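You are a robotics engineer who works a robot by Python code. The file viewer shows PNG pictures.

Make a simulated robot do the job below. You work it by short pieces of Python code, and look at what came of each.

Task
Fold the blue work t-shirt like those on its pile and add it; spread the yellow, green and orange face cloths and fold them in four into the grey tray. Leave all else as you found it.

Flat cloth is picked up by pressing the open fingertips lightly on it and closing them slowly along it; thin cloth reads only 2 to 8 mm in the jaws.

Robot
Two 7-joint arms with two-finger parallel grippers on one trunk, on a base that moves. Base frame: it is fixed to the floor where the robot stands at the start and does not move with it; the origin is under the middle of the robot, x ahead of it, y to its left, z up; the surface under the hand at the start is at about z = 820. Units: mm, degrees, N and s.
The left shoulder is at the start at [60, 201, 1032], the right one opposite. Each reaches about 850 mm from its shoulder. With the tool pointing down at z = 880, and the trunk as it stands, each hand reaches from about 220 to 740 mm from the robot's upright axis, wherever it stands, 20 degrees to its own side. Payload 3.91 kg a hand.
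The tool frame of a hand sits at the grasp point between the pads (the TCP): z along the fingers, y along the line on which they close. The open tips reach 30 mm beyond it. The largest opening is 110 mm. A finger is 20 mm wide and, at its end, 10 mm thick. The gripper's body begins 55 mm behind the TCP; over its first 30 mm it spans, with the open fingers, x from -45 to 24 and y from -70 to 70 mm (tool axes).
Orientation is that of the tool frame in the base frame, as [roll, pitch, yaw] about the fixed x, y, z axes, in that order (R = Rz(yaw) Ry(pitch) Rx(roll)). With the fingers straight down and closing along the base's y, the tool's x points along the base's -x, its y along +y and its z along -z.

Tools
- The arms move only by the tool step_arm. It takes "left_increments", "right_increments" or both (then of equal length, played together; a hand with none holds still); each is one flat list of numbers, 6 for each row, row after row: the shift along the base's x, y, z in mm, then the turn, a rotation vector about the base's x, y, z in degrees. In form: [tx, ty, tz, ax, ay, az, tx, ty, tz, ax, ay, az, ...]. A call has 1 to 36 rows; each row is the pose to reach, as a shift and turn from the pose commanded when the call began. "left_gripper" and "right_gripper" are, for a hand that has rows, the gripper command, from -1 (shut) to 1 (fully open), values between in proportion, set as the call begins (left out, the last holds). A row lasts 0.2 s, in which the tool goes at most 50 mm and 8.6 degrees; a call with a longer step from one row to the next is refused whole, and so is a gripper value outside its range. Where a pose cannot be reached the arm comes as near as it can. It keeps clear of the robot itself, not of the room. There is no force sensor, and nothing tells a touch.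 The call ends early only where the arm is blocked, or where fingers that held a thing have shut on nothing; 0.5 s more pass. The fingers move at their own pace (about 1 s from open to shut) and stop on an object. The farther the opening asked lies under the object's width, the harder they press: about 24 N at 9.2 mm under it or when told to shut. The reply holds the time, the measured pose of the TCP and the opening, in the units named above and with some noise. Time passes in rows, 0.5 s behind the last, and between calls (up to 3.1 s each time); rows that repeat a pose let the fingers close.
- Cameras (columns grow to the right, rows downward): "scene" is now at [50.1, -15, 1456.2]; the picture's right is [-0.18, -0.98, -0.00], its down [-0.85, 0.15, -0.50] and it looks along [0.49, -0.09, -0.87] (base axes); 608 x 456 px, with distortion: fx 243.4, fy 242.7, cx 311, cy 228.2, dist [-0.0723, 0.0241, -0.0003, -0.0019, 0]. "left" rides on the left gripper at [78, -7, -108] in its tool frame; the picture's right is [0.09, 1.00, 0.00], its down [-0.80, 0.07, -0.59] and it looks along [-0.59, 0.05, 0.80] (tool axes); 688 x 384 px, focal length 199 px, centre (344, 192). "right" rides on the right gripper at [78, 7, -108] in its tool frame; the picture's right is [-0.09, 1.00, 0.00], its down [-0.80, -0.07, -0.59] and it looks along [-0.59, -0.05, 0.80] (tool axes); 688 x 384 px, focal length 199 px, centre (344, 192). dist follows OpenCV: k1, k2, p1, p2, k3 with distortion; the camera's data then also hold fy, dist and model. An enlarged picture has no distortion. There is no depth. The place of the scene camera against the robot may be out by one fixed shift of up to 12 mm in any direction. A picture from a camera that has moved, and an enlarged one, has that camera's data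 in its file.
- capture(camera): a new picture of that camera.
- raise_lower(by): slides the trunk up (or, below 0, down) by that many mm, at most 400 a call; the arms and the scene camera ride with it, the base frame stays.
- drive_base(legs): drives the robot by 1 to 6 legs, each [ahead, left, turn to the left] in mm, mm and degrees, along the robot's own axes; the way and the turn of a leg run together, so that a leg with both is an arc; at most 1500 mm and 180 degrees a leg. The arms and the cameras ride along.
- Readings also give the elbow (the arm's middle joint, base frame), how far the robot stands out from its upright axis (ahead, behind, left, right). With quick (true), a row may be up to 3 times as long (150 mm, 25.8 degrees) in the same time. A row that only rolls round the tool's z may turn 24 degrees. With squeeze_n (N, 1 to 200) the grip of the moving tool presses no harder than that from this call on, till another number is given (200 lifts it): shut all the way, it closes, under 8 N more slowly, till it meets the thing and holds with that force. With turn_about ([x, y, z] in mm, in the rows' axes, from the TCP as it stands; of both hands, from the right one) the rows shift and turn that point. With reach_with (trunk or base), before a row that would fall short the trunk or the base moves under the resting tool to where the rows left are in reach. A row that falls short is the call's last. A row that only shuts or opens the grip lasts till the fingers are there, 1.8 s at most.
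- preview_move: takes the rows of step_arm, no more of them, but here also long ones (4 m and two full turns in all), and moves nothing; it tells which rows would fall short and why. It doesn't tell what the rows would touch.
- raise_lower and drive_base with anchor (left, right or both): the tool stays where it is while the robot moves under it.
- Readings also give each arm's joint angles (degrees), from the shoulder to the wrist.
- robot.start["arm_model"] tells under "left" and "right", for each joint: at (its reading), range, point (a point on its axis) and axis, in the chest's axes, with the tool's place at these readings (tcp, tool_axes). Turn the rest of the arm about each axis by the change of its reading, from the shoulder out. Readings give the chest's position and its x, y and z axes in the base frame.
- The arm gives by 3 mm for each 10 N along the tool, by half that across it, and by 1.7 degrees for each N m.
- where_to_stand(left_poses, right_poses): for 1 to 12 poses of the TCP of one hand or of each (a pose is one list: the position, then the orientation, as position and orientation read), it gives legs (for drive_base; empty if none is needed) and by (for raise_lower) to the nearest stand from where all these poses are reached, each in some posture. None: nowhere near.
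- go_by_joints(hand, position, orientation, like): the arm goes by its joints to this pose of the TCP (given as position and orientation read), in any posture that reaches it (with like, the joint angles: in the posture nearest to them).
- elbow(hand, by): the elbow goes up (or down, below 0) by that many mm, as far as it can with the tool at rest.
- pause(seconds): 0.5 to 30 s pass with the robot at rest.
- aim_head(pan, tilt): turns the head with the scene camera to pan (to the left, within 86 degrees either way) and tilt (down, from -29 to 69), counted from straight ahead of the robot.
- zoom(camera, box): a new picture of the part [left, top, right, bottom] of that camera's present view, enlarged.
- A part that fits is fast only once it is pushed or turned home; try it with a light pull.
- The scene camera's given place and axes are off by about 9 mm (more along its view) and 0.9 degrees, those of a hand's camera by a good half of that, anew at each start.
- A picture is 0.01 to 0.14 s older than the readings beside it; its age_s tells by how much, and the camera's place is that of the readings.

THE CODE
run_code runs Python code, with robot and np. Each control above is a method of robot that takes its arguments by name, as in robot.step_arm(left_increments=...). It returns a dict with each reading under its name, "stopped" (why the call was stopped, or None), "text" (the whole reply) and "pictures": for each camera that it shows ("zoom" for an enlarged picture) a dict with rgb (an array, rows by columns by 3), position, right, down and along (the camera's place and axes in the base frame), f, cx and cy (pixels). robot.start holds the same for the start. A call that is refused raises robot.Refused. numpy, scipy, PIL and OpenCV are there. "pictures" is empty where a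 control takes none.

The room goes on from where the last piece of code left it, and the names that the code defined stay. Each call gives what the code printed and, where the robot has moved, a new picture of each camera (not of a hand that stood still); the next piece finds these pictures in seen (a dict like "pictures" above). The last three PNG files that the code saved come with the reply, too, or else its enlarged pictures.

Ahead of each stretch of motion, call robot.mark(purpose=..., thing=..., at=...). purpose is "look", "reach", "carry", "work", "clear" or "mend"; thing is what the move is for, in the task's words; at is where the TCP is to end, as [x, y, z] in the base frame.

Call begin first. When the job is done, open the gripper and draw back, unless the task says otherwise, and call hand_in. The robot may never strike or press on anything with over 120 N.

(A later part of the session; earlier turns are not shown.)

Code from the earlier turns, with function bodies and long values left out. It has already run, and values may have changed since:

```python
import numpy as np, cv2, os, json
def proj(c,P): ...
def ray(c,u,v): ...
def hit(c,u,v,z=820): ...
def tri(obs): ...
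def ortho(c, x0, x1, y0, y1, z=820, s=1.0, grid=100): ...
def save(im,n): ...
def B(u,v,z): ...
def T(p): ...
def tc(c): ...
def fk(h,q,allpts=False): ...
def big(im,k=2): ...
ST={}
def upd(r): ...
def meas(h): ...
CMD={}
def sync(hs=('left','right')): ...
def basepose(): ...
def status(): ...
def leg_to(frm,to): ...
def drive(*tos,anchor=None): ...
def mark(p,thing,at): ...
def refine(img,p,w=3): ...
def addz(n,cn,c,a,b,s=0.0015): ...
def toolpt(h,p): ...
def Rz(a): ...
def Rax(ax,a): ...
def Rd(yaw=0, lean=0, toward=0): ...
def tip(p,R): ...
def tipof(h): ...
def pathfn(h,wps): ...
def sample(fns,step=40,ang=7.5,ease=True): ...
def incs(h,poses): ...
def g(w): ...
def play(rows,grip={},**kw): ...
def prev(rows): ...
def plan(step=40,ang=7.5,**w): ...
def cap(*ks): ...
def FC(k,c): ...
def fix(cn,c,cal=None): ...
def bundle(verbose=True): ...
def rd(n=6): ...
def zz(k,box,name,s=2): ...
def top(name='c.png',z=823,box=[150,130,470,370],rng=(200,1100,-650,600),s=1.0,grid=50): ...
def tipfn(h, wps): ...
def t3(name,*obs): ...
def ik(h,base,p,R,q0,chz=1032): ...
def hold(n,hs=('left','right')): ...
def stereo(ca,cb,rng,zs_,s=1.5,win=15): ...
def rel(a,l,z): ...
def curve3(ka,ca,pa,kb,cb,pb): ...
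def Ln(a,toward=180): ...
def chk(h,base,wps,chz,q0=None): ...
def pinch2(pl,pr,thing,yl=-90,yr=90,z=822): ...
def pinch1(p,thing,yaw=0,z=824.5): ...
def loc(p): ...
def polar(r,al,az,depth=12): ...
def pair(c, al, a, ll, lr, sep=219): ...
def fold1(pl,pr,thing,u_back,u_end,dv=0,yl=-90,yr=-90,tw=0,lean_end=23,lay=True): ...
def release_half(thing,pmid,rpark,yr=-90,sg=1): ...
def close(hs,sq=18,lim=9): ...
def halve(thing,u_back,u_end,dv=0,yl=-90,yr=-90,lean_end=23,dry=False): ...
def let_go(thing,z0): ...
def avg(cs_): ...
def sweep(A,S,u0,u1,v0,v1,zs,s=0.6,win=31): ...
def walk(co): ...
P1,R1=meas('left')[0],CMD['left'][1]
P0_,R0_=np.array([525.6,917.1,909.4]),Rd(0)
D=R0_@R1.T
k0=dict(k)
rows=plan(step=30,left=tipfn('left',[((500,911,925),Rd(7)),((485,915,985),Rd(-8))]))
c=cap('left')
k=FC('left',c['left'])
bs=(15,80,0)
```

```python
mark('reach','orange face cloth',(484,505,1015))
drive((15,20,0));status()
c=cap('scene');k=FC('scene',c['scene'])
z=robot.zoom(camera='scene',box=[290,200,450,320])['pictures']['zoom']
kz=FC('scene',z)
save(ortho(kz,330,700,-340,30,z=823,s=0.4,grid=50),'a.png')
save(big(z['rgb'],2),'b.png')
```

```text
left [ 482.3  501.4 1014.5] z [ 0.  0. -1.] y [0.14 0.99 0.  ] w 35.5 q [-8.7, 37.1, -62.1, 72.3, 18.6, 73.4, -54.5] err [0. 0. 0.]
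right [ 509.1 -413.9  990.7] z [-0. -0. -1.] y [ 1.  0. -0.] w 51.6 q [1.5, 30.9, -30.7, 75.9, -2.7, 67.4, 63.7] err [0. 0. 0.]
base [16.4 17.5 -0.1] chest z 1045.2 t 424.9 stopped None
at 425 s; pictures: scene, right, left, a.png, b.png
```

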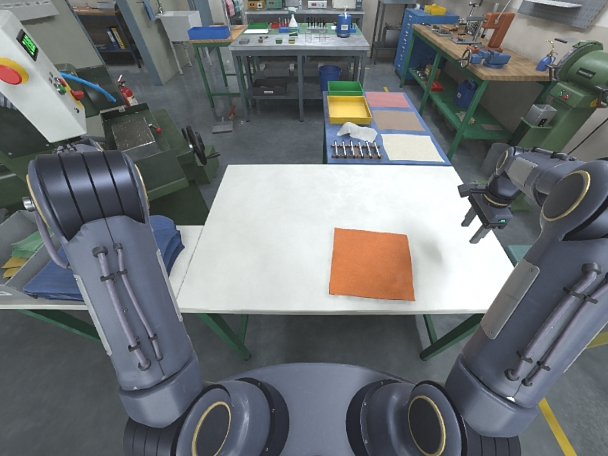

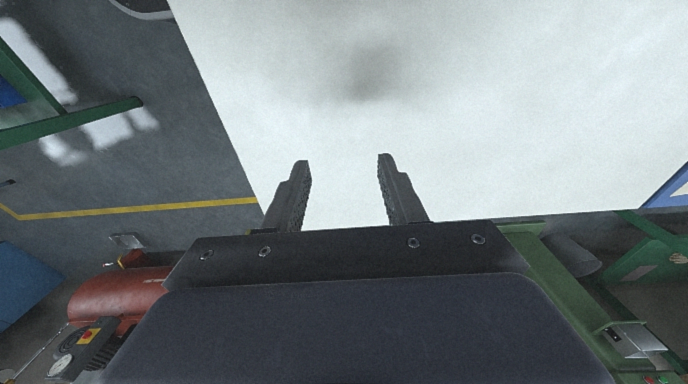

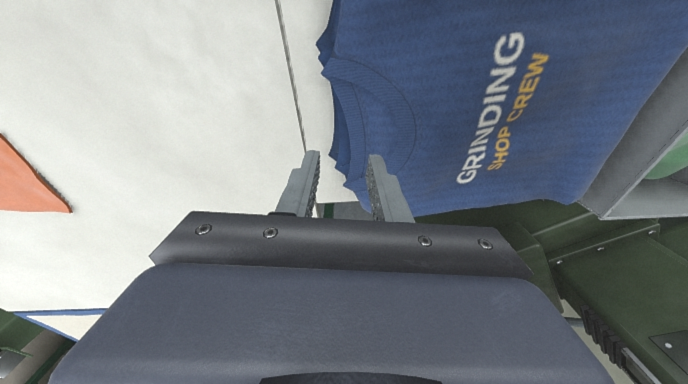

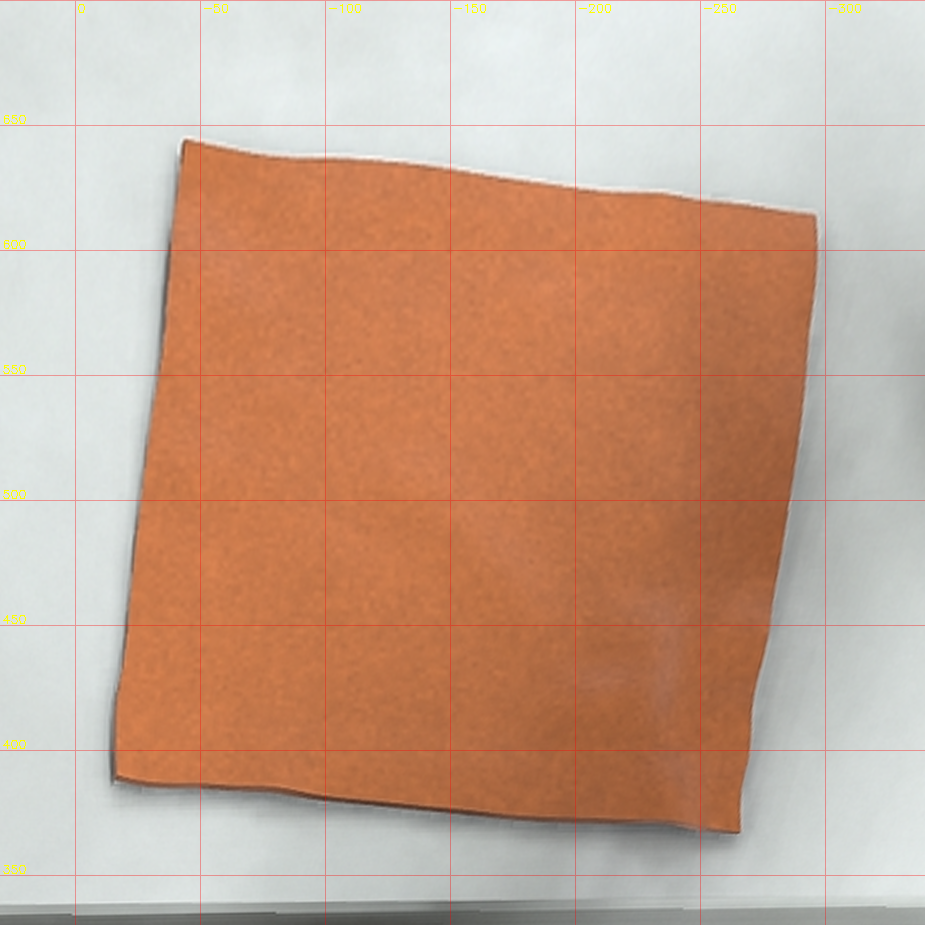

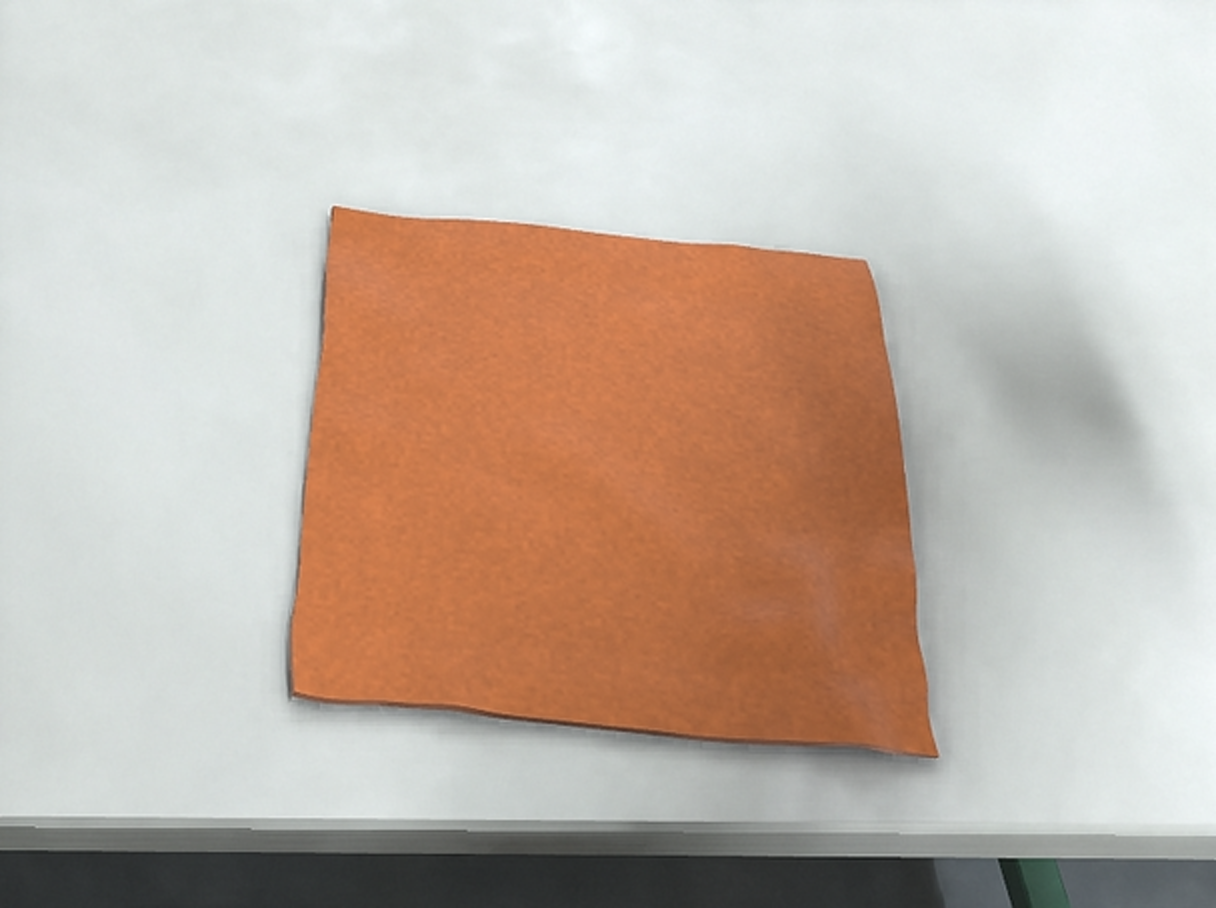

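```python
zz('scene',[0,200,90,300],'a.png')
pl=np.array([510,-46.]);pr=np.array([488,-265.])
mark('reach','orange face cloth',(510,-46,917))
rows=plan(step=45,ang=8,left=tipfn('left',[((492,330,980),Rd(-36)),((503,130,950),Rd(-68)),((*pl,887),Rd(-96))]),
   right=tipfn('right',[((503,-370,945),Rd(-92)),((496,-320,920),Rd(-94)),((*pr,887),Rd(-96))]))
prev(rows);play(rows,grip={'left':52,'right':52});status()
c=cap('left','right')
a=ortho(FC('left',c['left']),350,670,-150,30,z=823,s=0.5,grid=50);b=ortho(FC('right',c['right']),350,670,-330,-150,z=823,s=0.5,grid=50)
save(np.hstack([a,b]),'b.png')
```

```text
14 rows; every row is in reach
left [510.6 -46.8 916.8] z [ 0.  0. -1.] y [ 0.99 -0.1   0.  ] w 52.5 q [-49.6, 60.1, -30.1, 75.3, 9.9, 59.6, -71.1] err [ 0.6 -0.8 -0.2]
right [ 488.3 -266.6  916.3] z [-0. -0. -1.] y [ 0.99 -0.1  -0.  ] w 51.6 q [-16.0, 33.4, -31.5, 98.0, -4.2, 48.8, 88.3] err [ 0.3 -1.6 -0.7]
base [16.4 17.3 -0.1] chest z 1045.2 t 428.9 stopped None
at 429 s; pictures: scene, right, left, a.png, b.png
```

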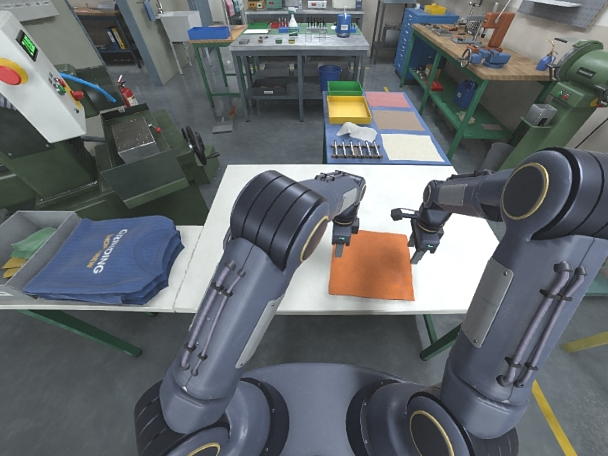

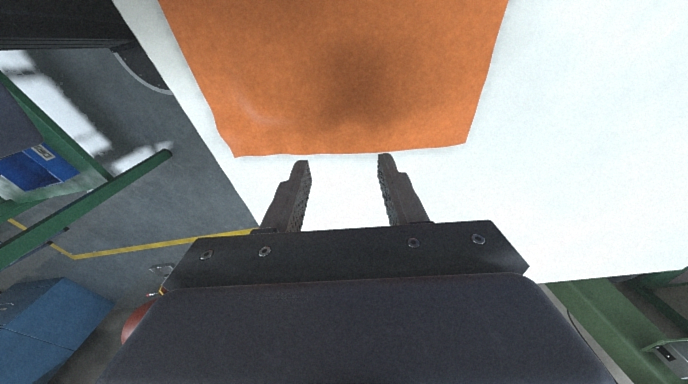

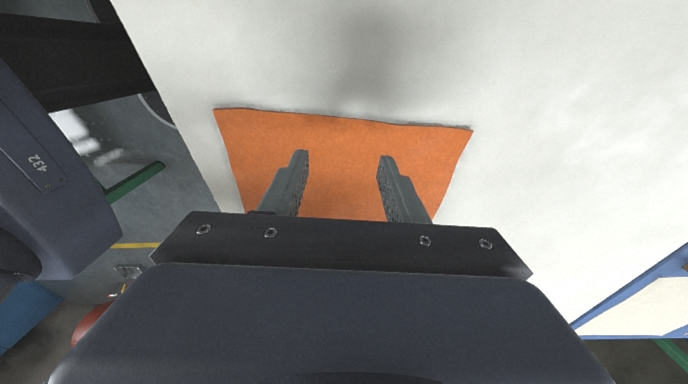

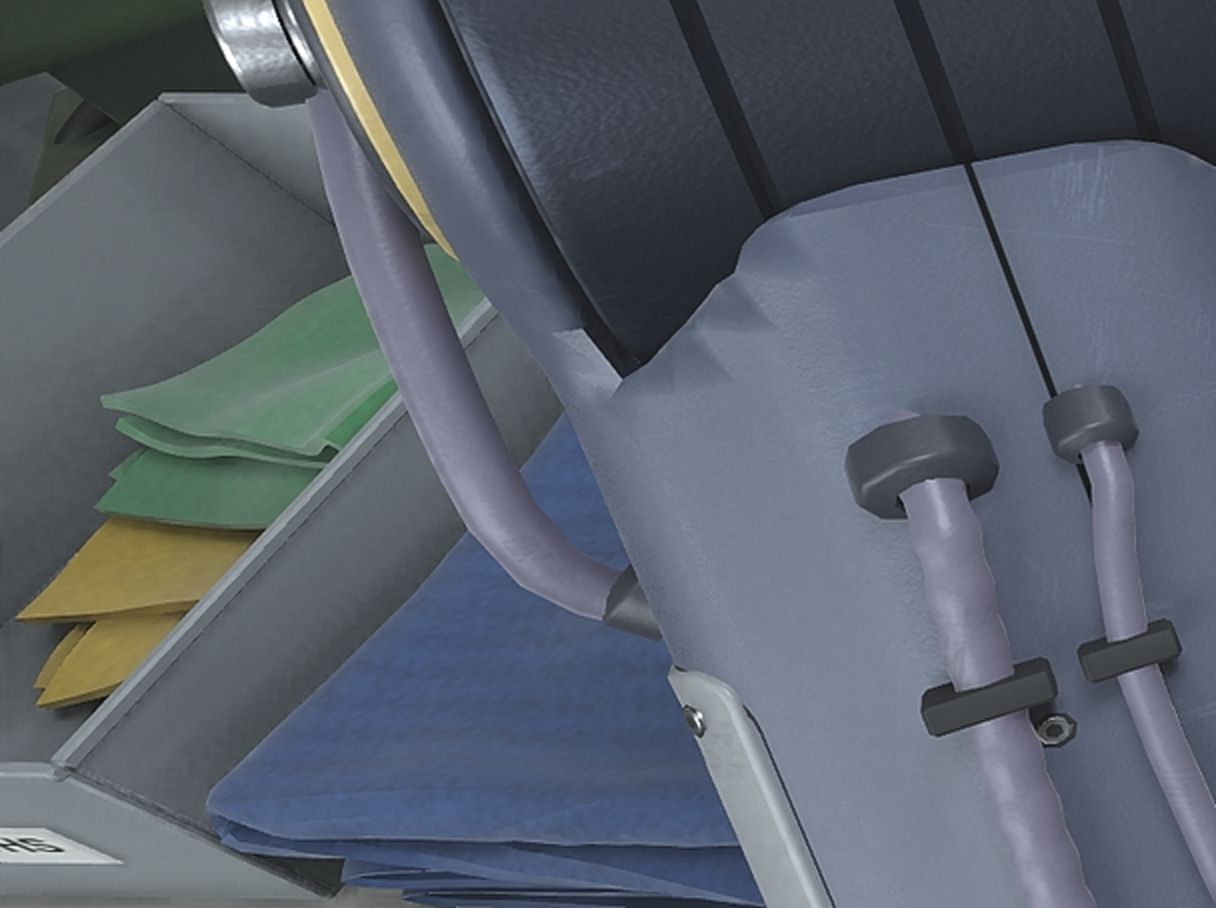

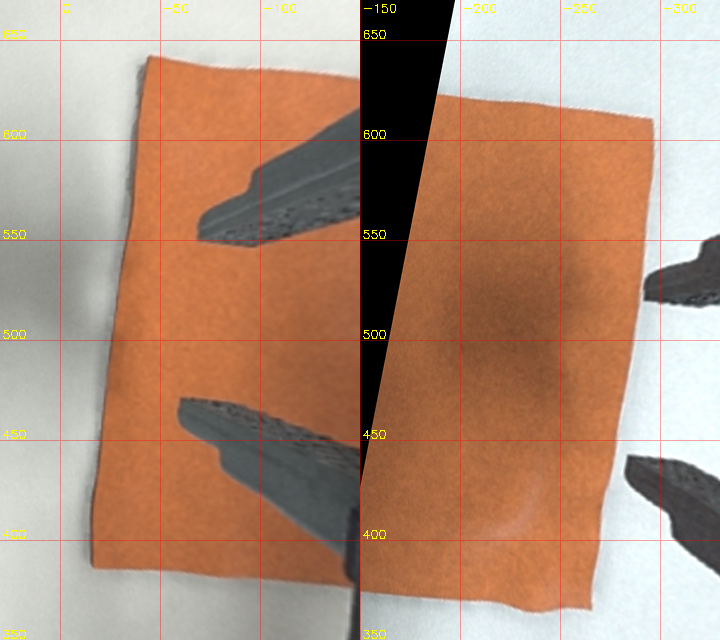

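```python
ok,e=pinch2((508,-46),(486,-264),'orange face cloth',yl=-96,yr=-96)
if ok: w=close(('left','right'))
status()
c=cap('left','right');save(np.vstack([c['left']['rgb'],c['right']['rgb']]),'a.png')
```

```text
give [array([ 0.3, -0.4,  2.3]), array([ 0.2, -1.2,  1.7])]
widths [4.6, 6.0]
left [508.5 -46.9 854.4] z [ 0. -0. -1.] y [ 0.99 -0.11  0.  ] w 4.6 q [-47.7, 65.8, -29.1, 77.6, 12.2, 51.4, -72.7] err [ 0.5 -0.9  2.4]
right [ 486.8 -265.2  853.9] z [ 0.  0. -1.] y [ 0.99 -0.1   0.  ] w 6.0 q [-11.2, 40.4, -29.2, 100.0, -1.8, 39.2, 86.2] err [ 0.8 -1.2  1.9]
base [16.4 17.3 -0.1] chest z 1045.0 t 434.1 stopped None
at 434 s; pictures: scene, right, left, a.png
```

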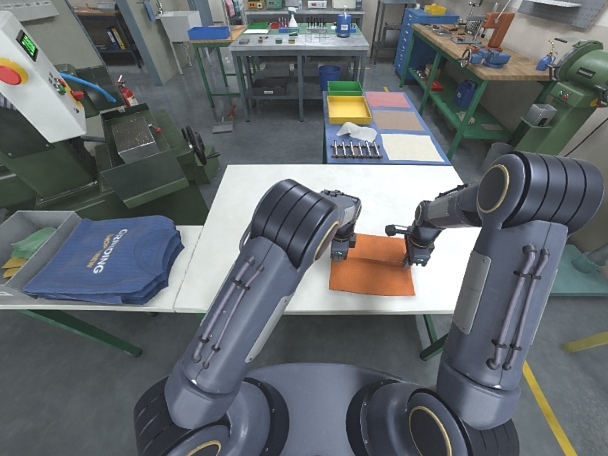

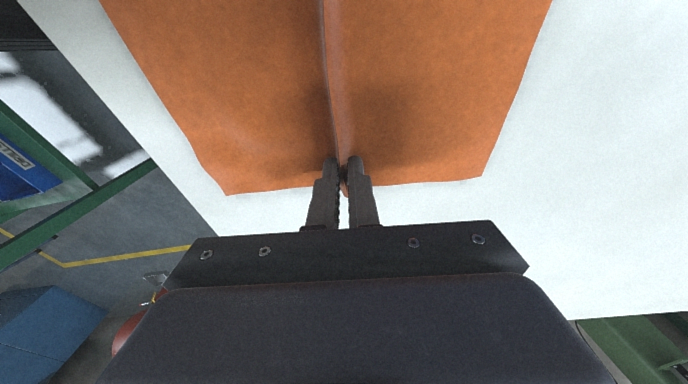

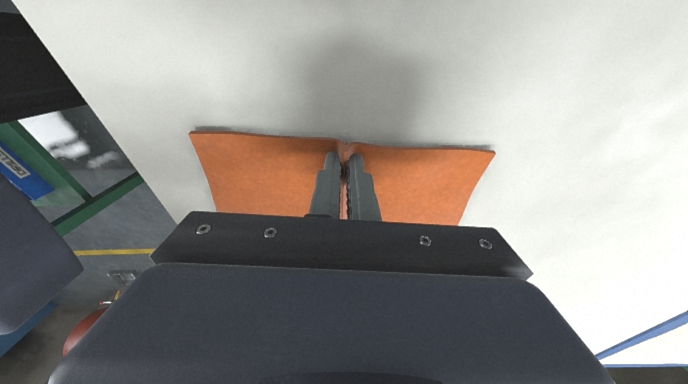

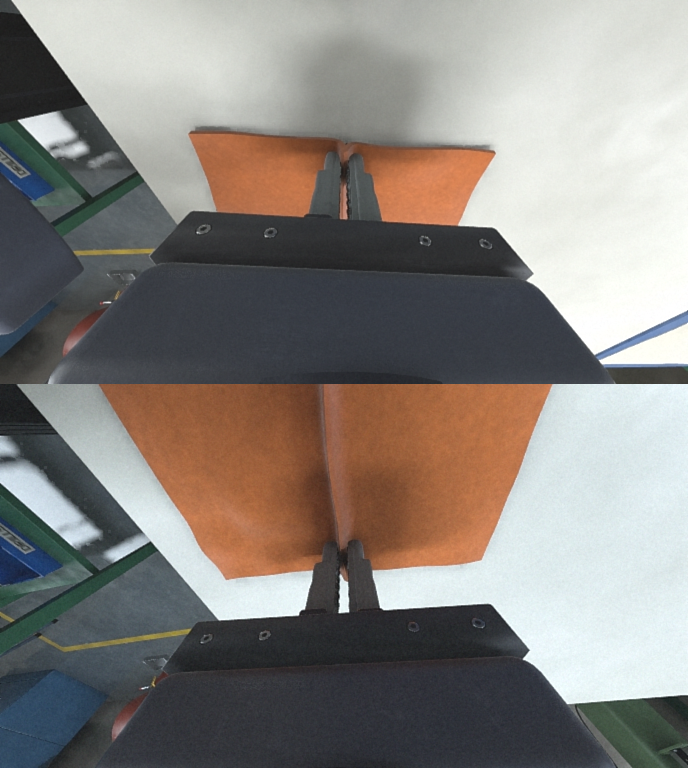

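```python
ok=halve('orange face cloth',380,530,dv=8,lean_end=21)
status()
c=cap()
z=robot.zoom(camera='scene',box=[290,200,450,320])['pictures']['zoom'];save(big(z['rgb'],2),'b.png')
a=ortho(FC('left',c['left']),350,600,-150,30,z=828,s=0.5,grid=50);b=ortho(FC('right',c['right']),350,600,-330,-150,z=828,s=0.5,grid=50)
save(np.hstack([a,b]),'a.png')
```

```text
left [541.  -37.2 865.2] z [-0.36  0.   -0.93] y [ 0.93  0.   -0.36] w 4.6 q [-34.5, 77.2, -26.7, 47.0, 16.3, 86.6, -70.0] err [ 0.3 -0.5  0.2]
right [ 540.5 -259.   864.6] z [-0.35  0.   -0.94] y [ 0.94  0.   -0.35] w 4.8 q [-7.3, 56.9, -27.9, 67.4, 0.3, 76.5, 81.4] err [-0.3 -1.7 -0.4]
base [16.3 17.3 -0.1] chest z 1046.0 t 438.2 stopped None
at 438 s; pictures: scene, right, left, b.png, a.png
```

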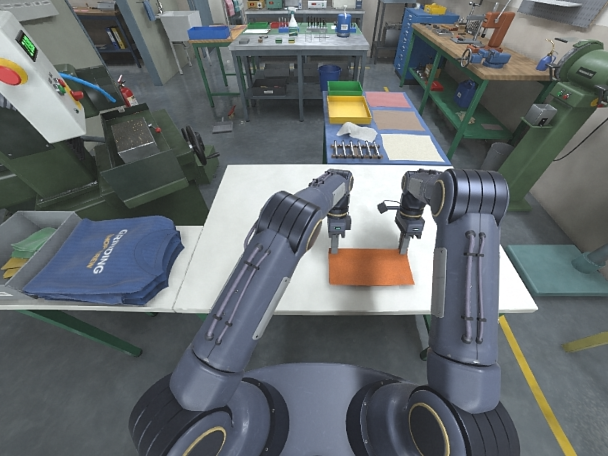

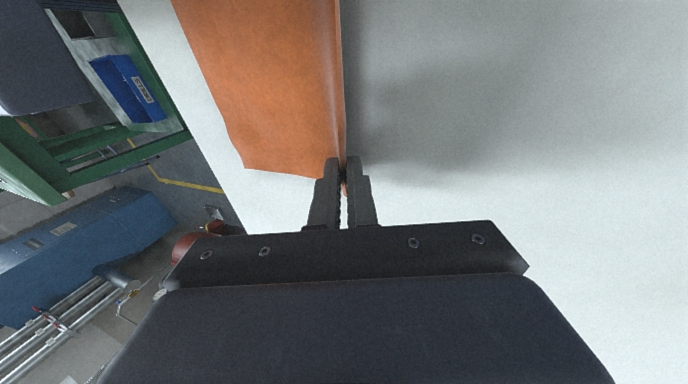

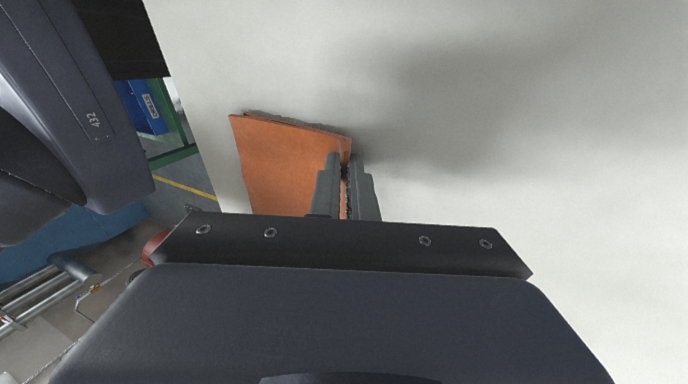

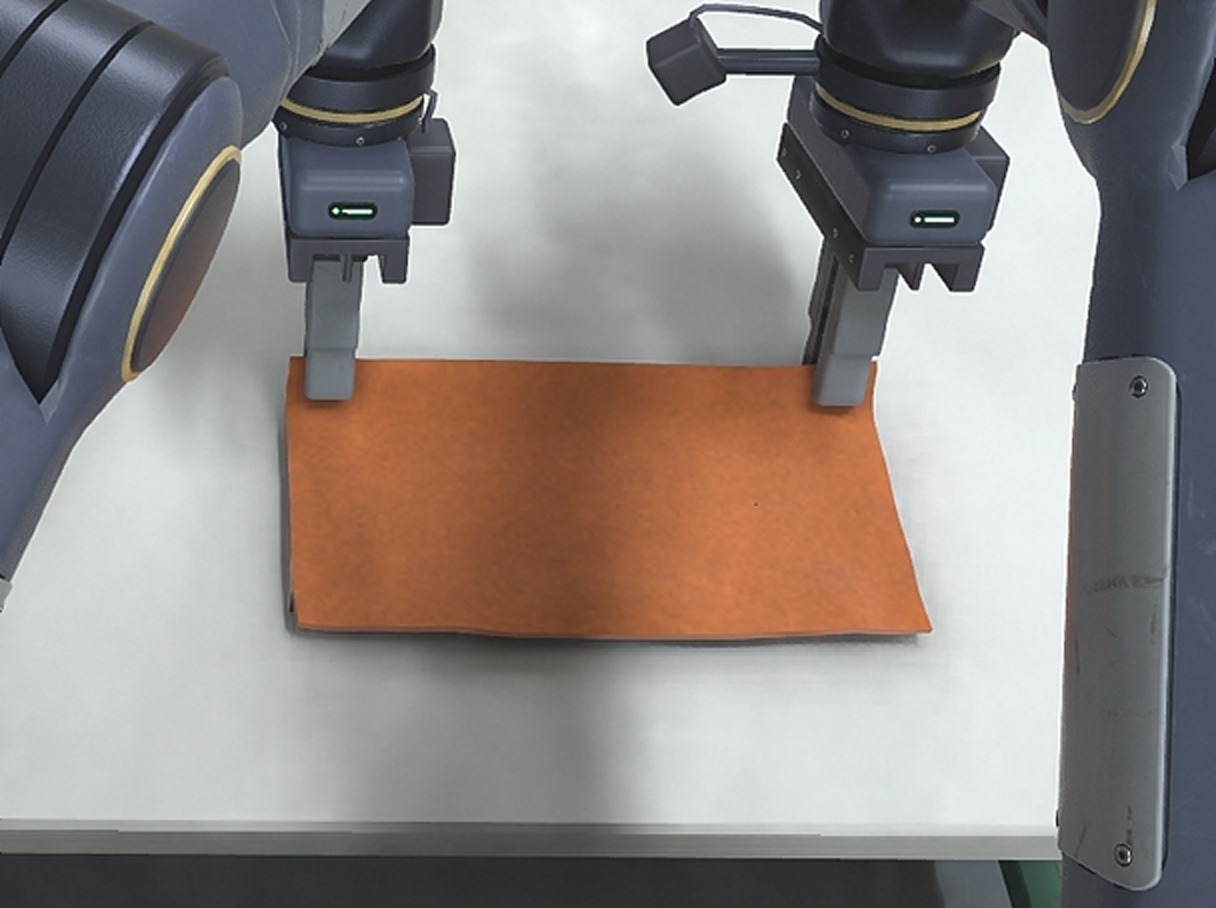

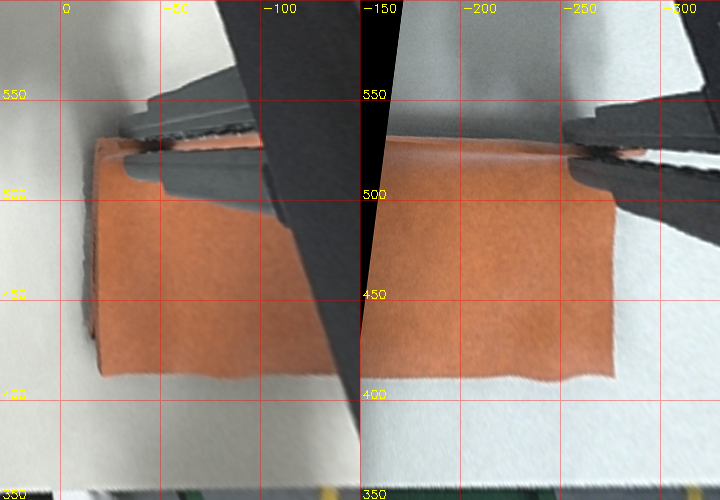

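```python
zz('left',[210,90,370,180],'a.png')
zz('scene',[320,240,380,295],'b.png')
zz('right',[200,110,370,210],'c.png')
```

```text
at 438 s; pictures: a.png, b.png, c.png
```

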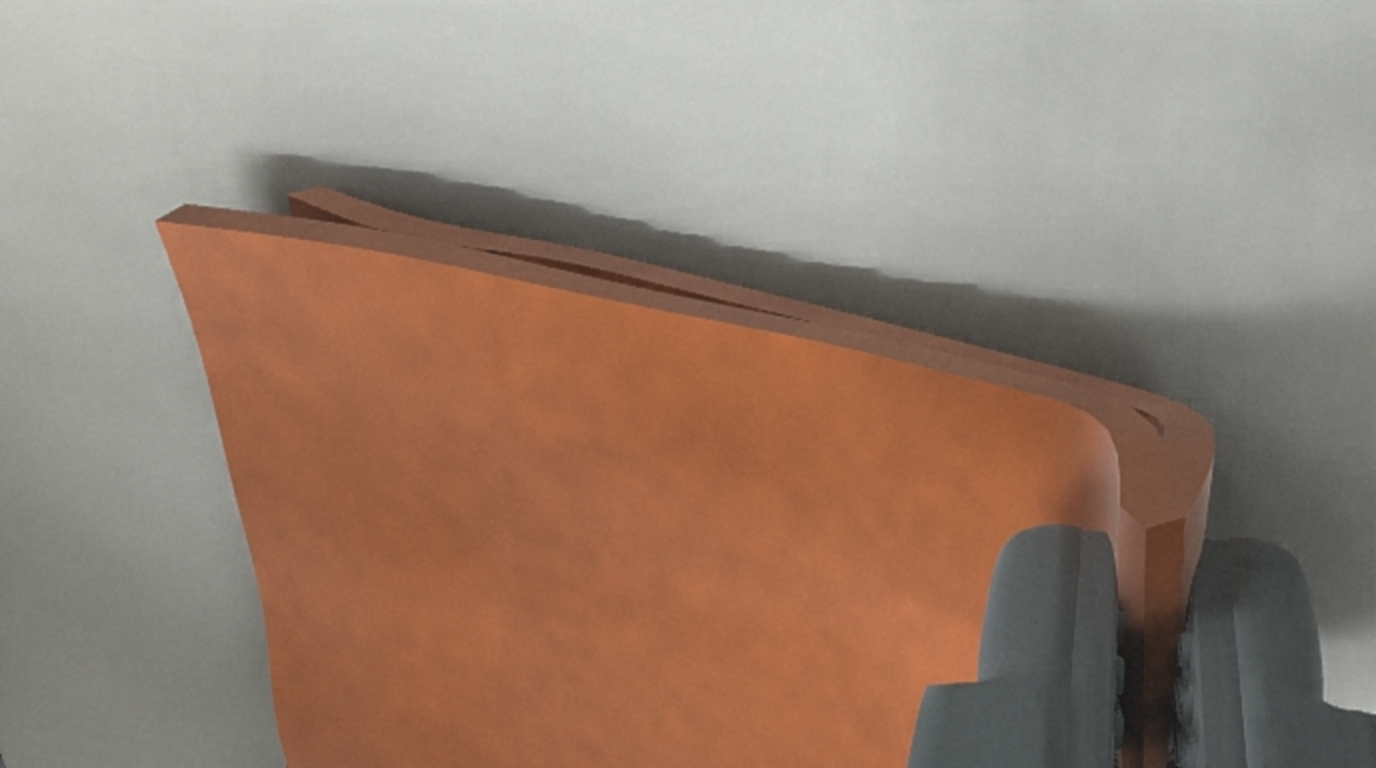

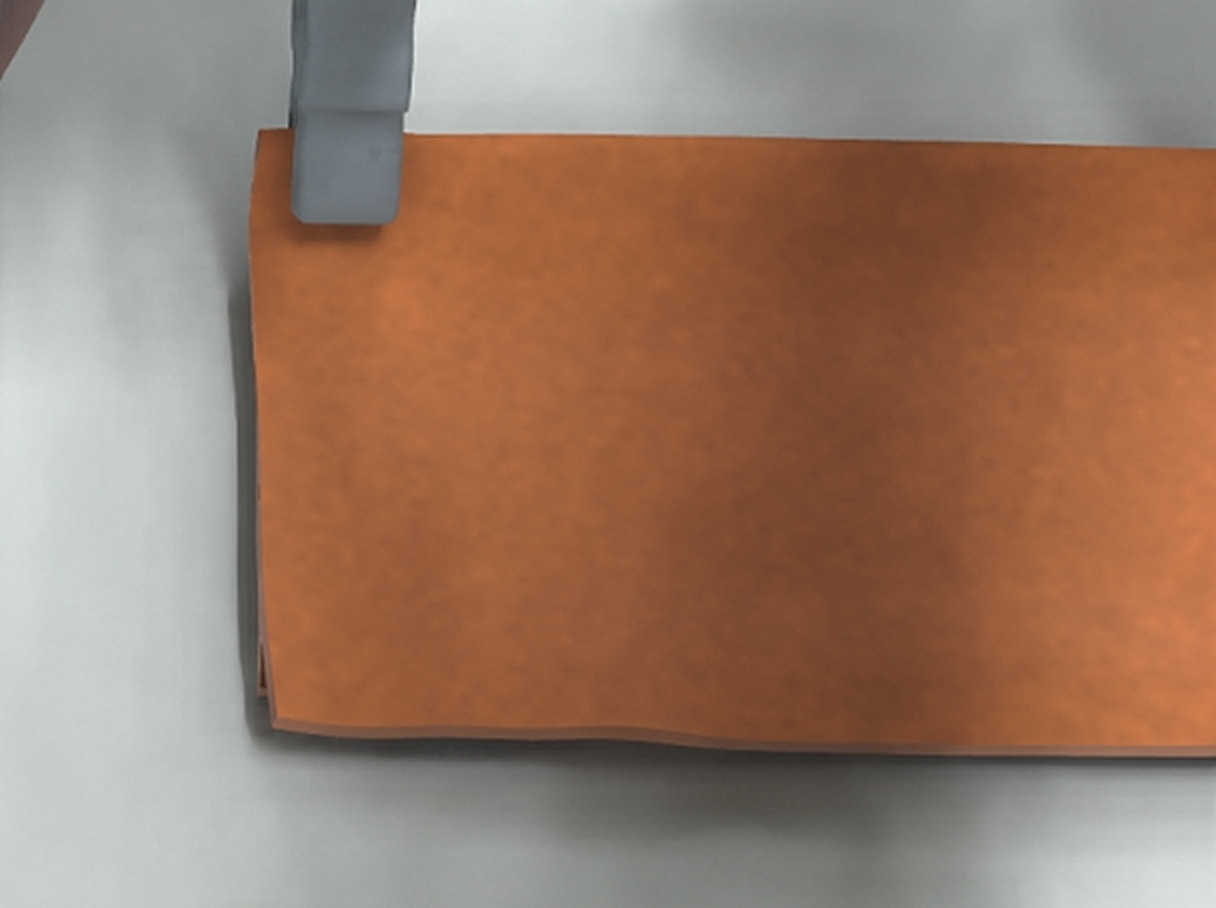

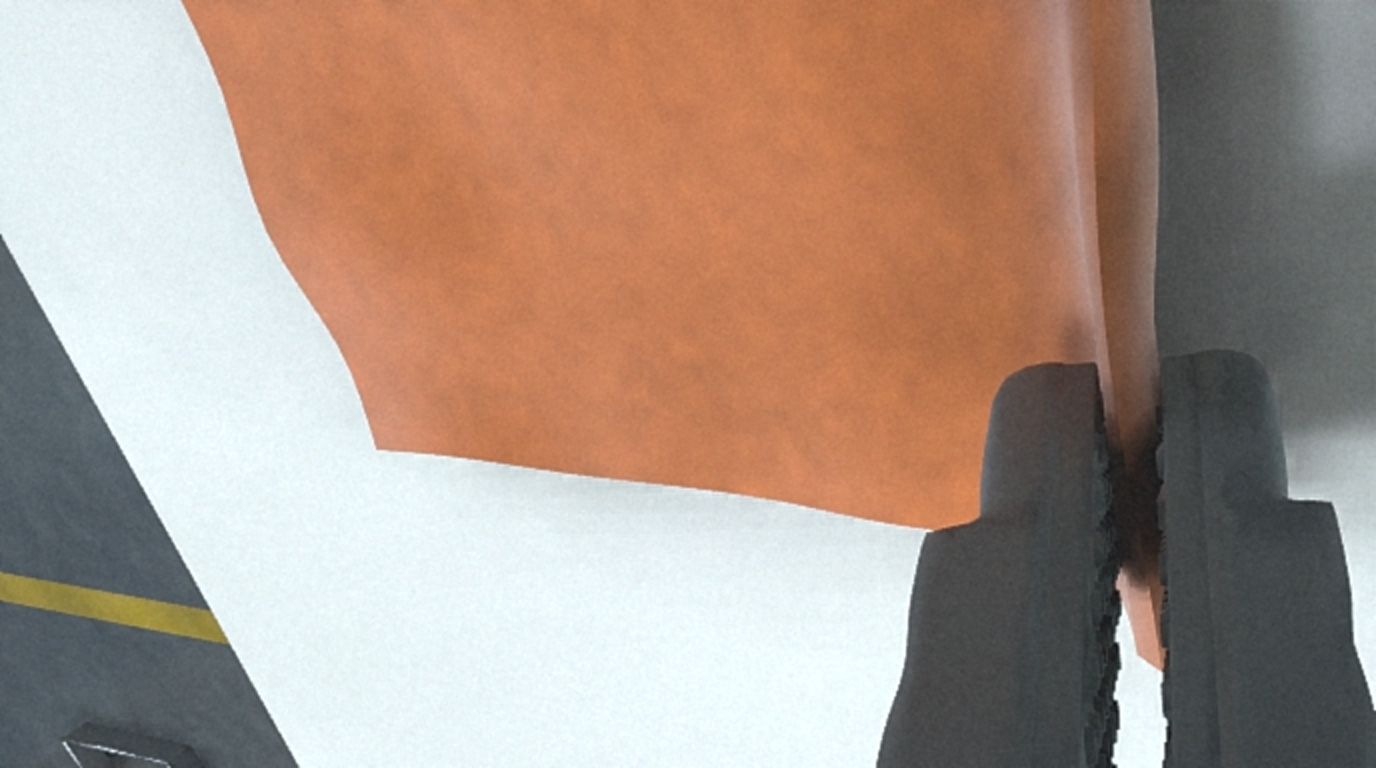

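```python
release_half('orange face cloth',(474,-155),(520,-430,960))
c=cap()
z=robot.zoom(camera='scene',box=[290,200,450,320])['pictures']['zoom'];save(big(z['rgb'],2),'b.png')
save(ortho(FC('left',c['left']),370,600,-320,20,z=830,s=0.35,grid=50),'a.png')
```

```text
14 rows; every row is in reach
left [ 474.7 -155.5  925.2] z [ 0.  0. -1.] y [-0.  1.  0.] w 100.2 q [-65.4, 73.5, -46.8, 63.6, 31.6, 70.0, 26.3] err [ 0.7 -0.5  0.2]
right [ 519.8 -431.6  989.5] z [-0. -0. -1.] y [ 1.  0. -0.] w 51.8 q [3.6, 33.4, -30.8, 71.3, -1.4, 69.1, 61.8] err [-0.2 -1.6 -0.5]
base [16.4 17.3 -0.1] chest z 1045.8 t 442.6 stopped None
at 443 s; pictures: scene, right, left, b.png, a.png
```

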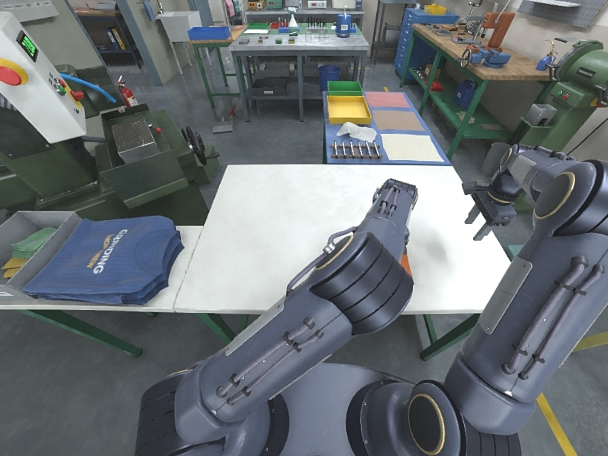

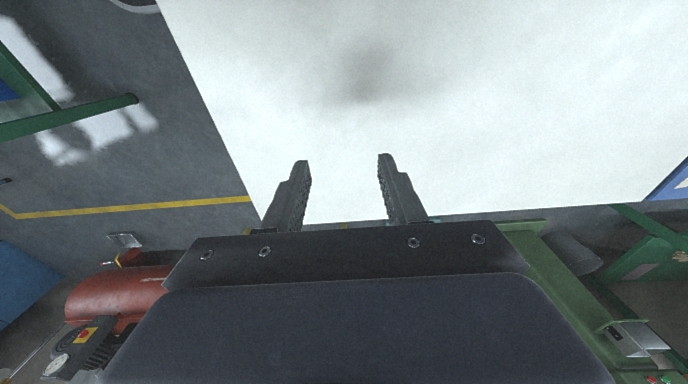

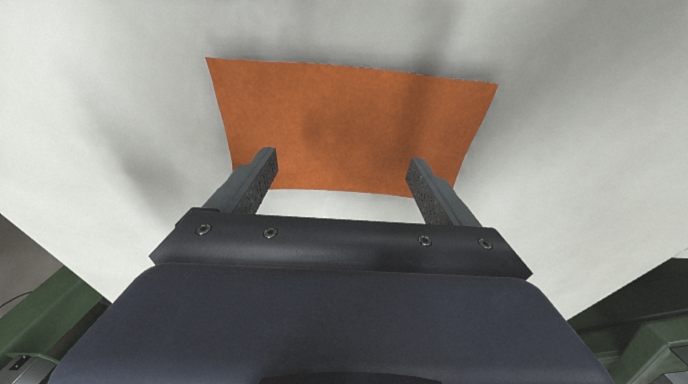

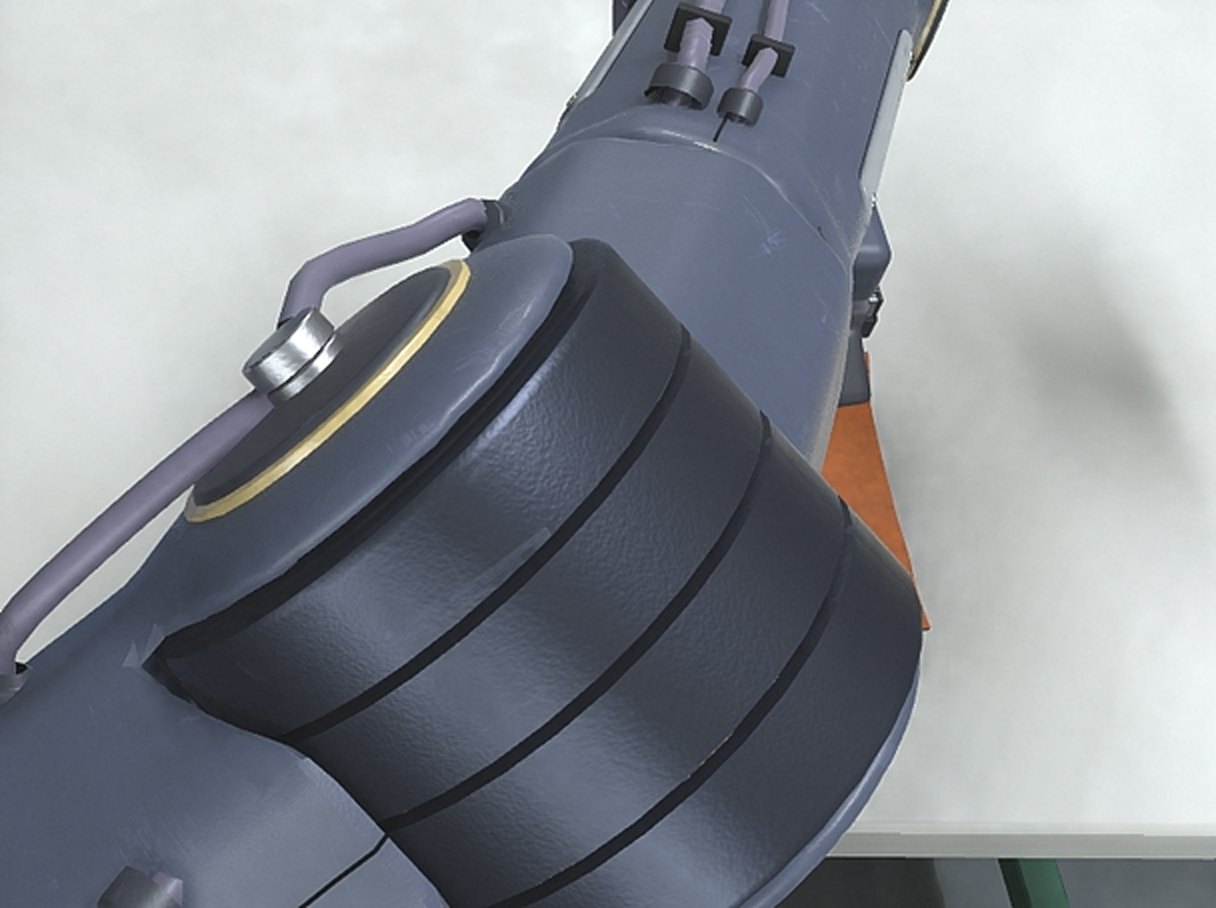

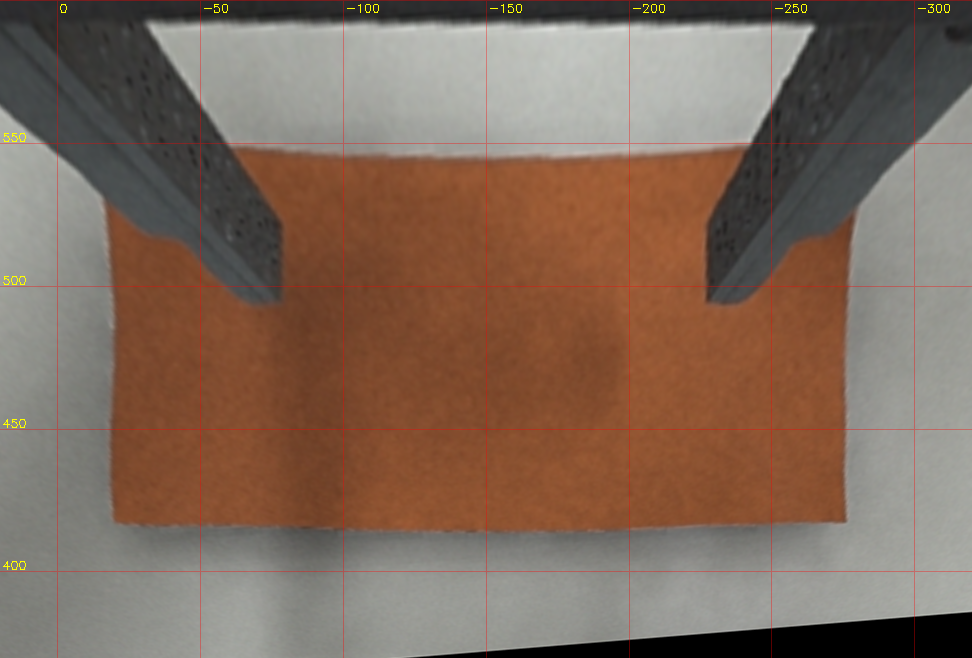

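```python
ok,e=pinch1((473,-156),'orange face cloth')
if ok:
    play(hold(1,('left',)),grip={'left':0},squeeze_n=7);print(ST['left_grip_width'])
    play(hold(1,('left',)),grip={'left':0},squeeze_n=14);print(ST['left_grip_width'])
status()
zz('left',[200,40,490,220],'a.png')
```

```text
give [ 0.9 -0.5  2.6]
32.5
17.9
left [ 473.9 -156.9  857.6] z [-0. -0. -1.] y [ 0.  1. -0.] w 17.9 q [-63.8, 79.1, -44.6, 65.5, 34.4, 62.6, 24.4] err [ 0.9 -0.9  3.1]
right [ 519.7 -431.5  989.5] z [-0. -0. -1.] y [ 1.  0. -0.] w 51.8 q [3.6, 33.4, -30.8, 71.1, -1.4, 69.3, 61.9] err [-0.3 -1.5 -0.5]
base [16.4 17.3 -0.1] chest z 1044.5 t 450.2 stopped None
at 450 s; pictures: scene, left, a.png
```

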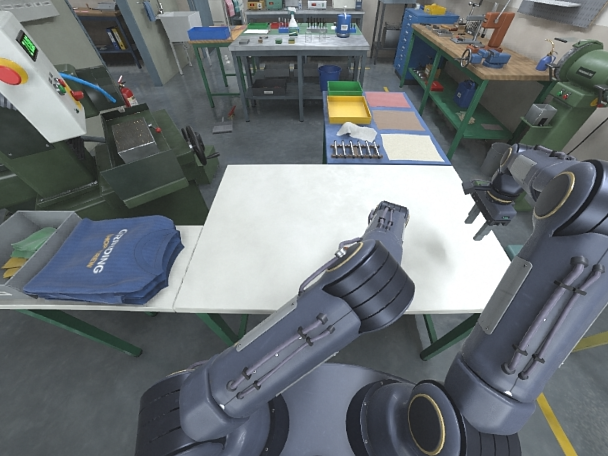

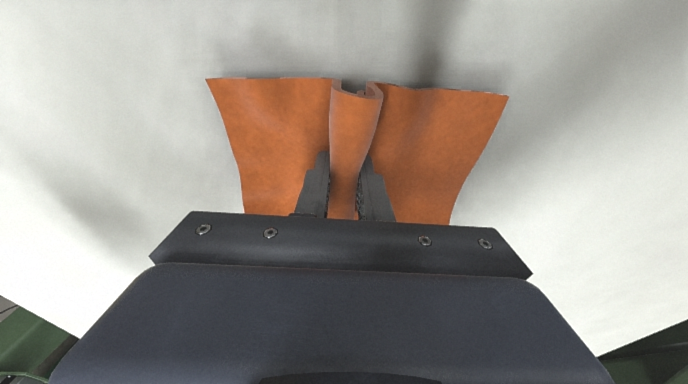

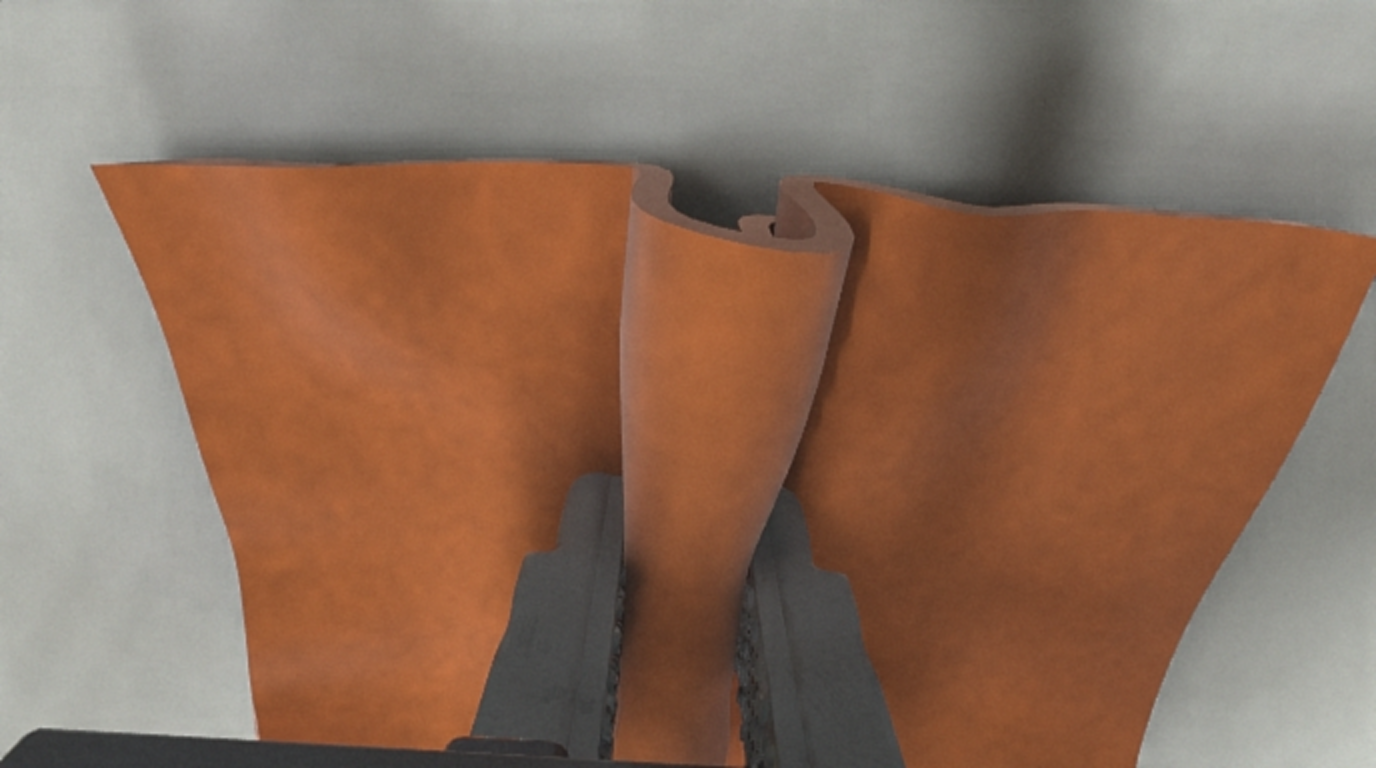

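```python
rows=plan(step=2,left=tipfn('left',[((473,-156,827.5),Rd(0))]))
play(rows,grip={'left':0},squeeze_n=20);status()
zz('left',[280,50,420,150],'a.png')
c=cap('left');save(big(c['left']['rgb'],2),'b.png')
```

```text
left [ 473.7 -156.9  858.7] z [ 0.    0.01 -1.  ] y [0.01 1.   0.01] w 15.3 q [-64.0, 79.1, -44.7, 65.4, 34.0, 63.0, 24.6] err [ 0.7 -0.9  1.2]
right [ 520.  -431.4  989.4] z [-0. -0. -1.] y [ 1.  0. -0.] w 51.8 q [3.6, 33.4, -30.8, 71.2, -1.4, 69.3, 61.9] err [ 0.  -1.4 -0.6]
base [16.4 17.3 -0.1] chest z 1044.5 t 451.1 stopped None
at 451 s; pictures: scene, a.png, b.png
```

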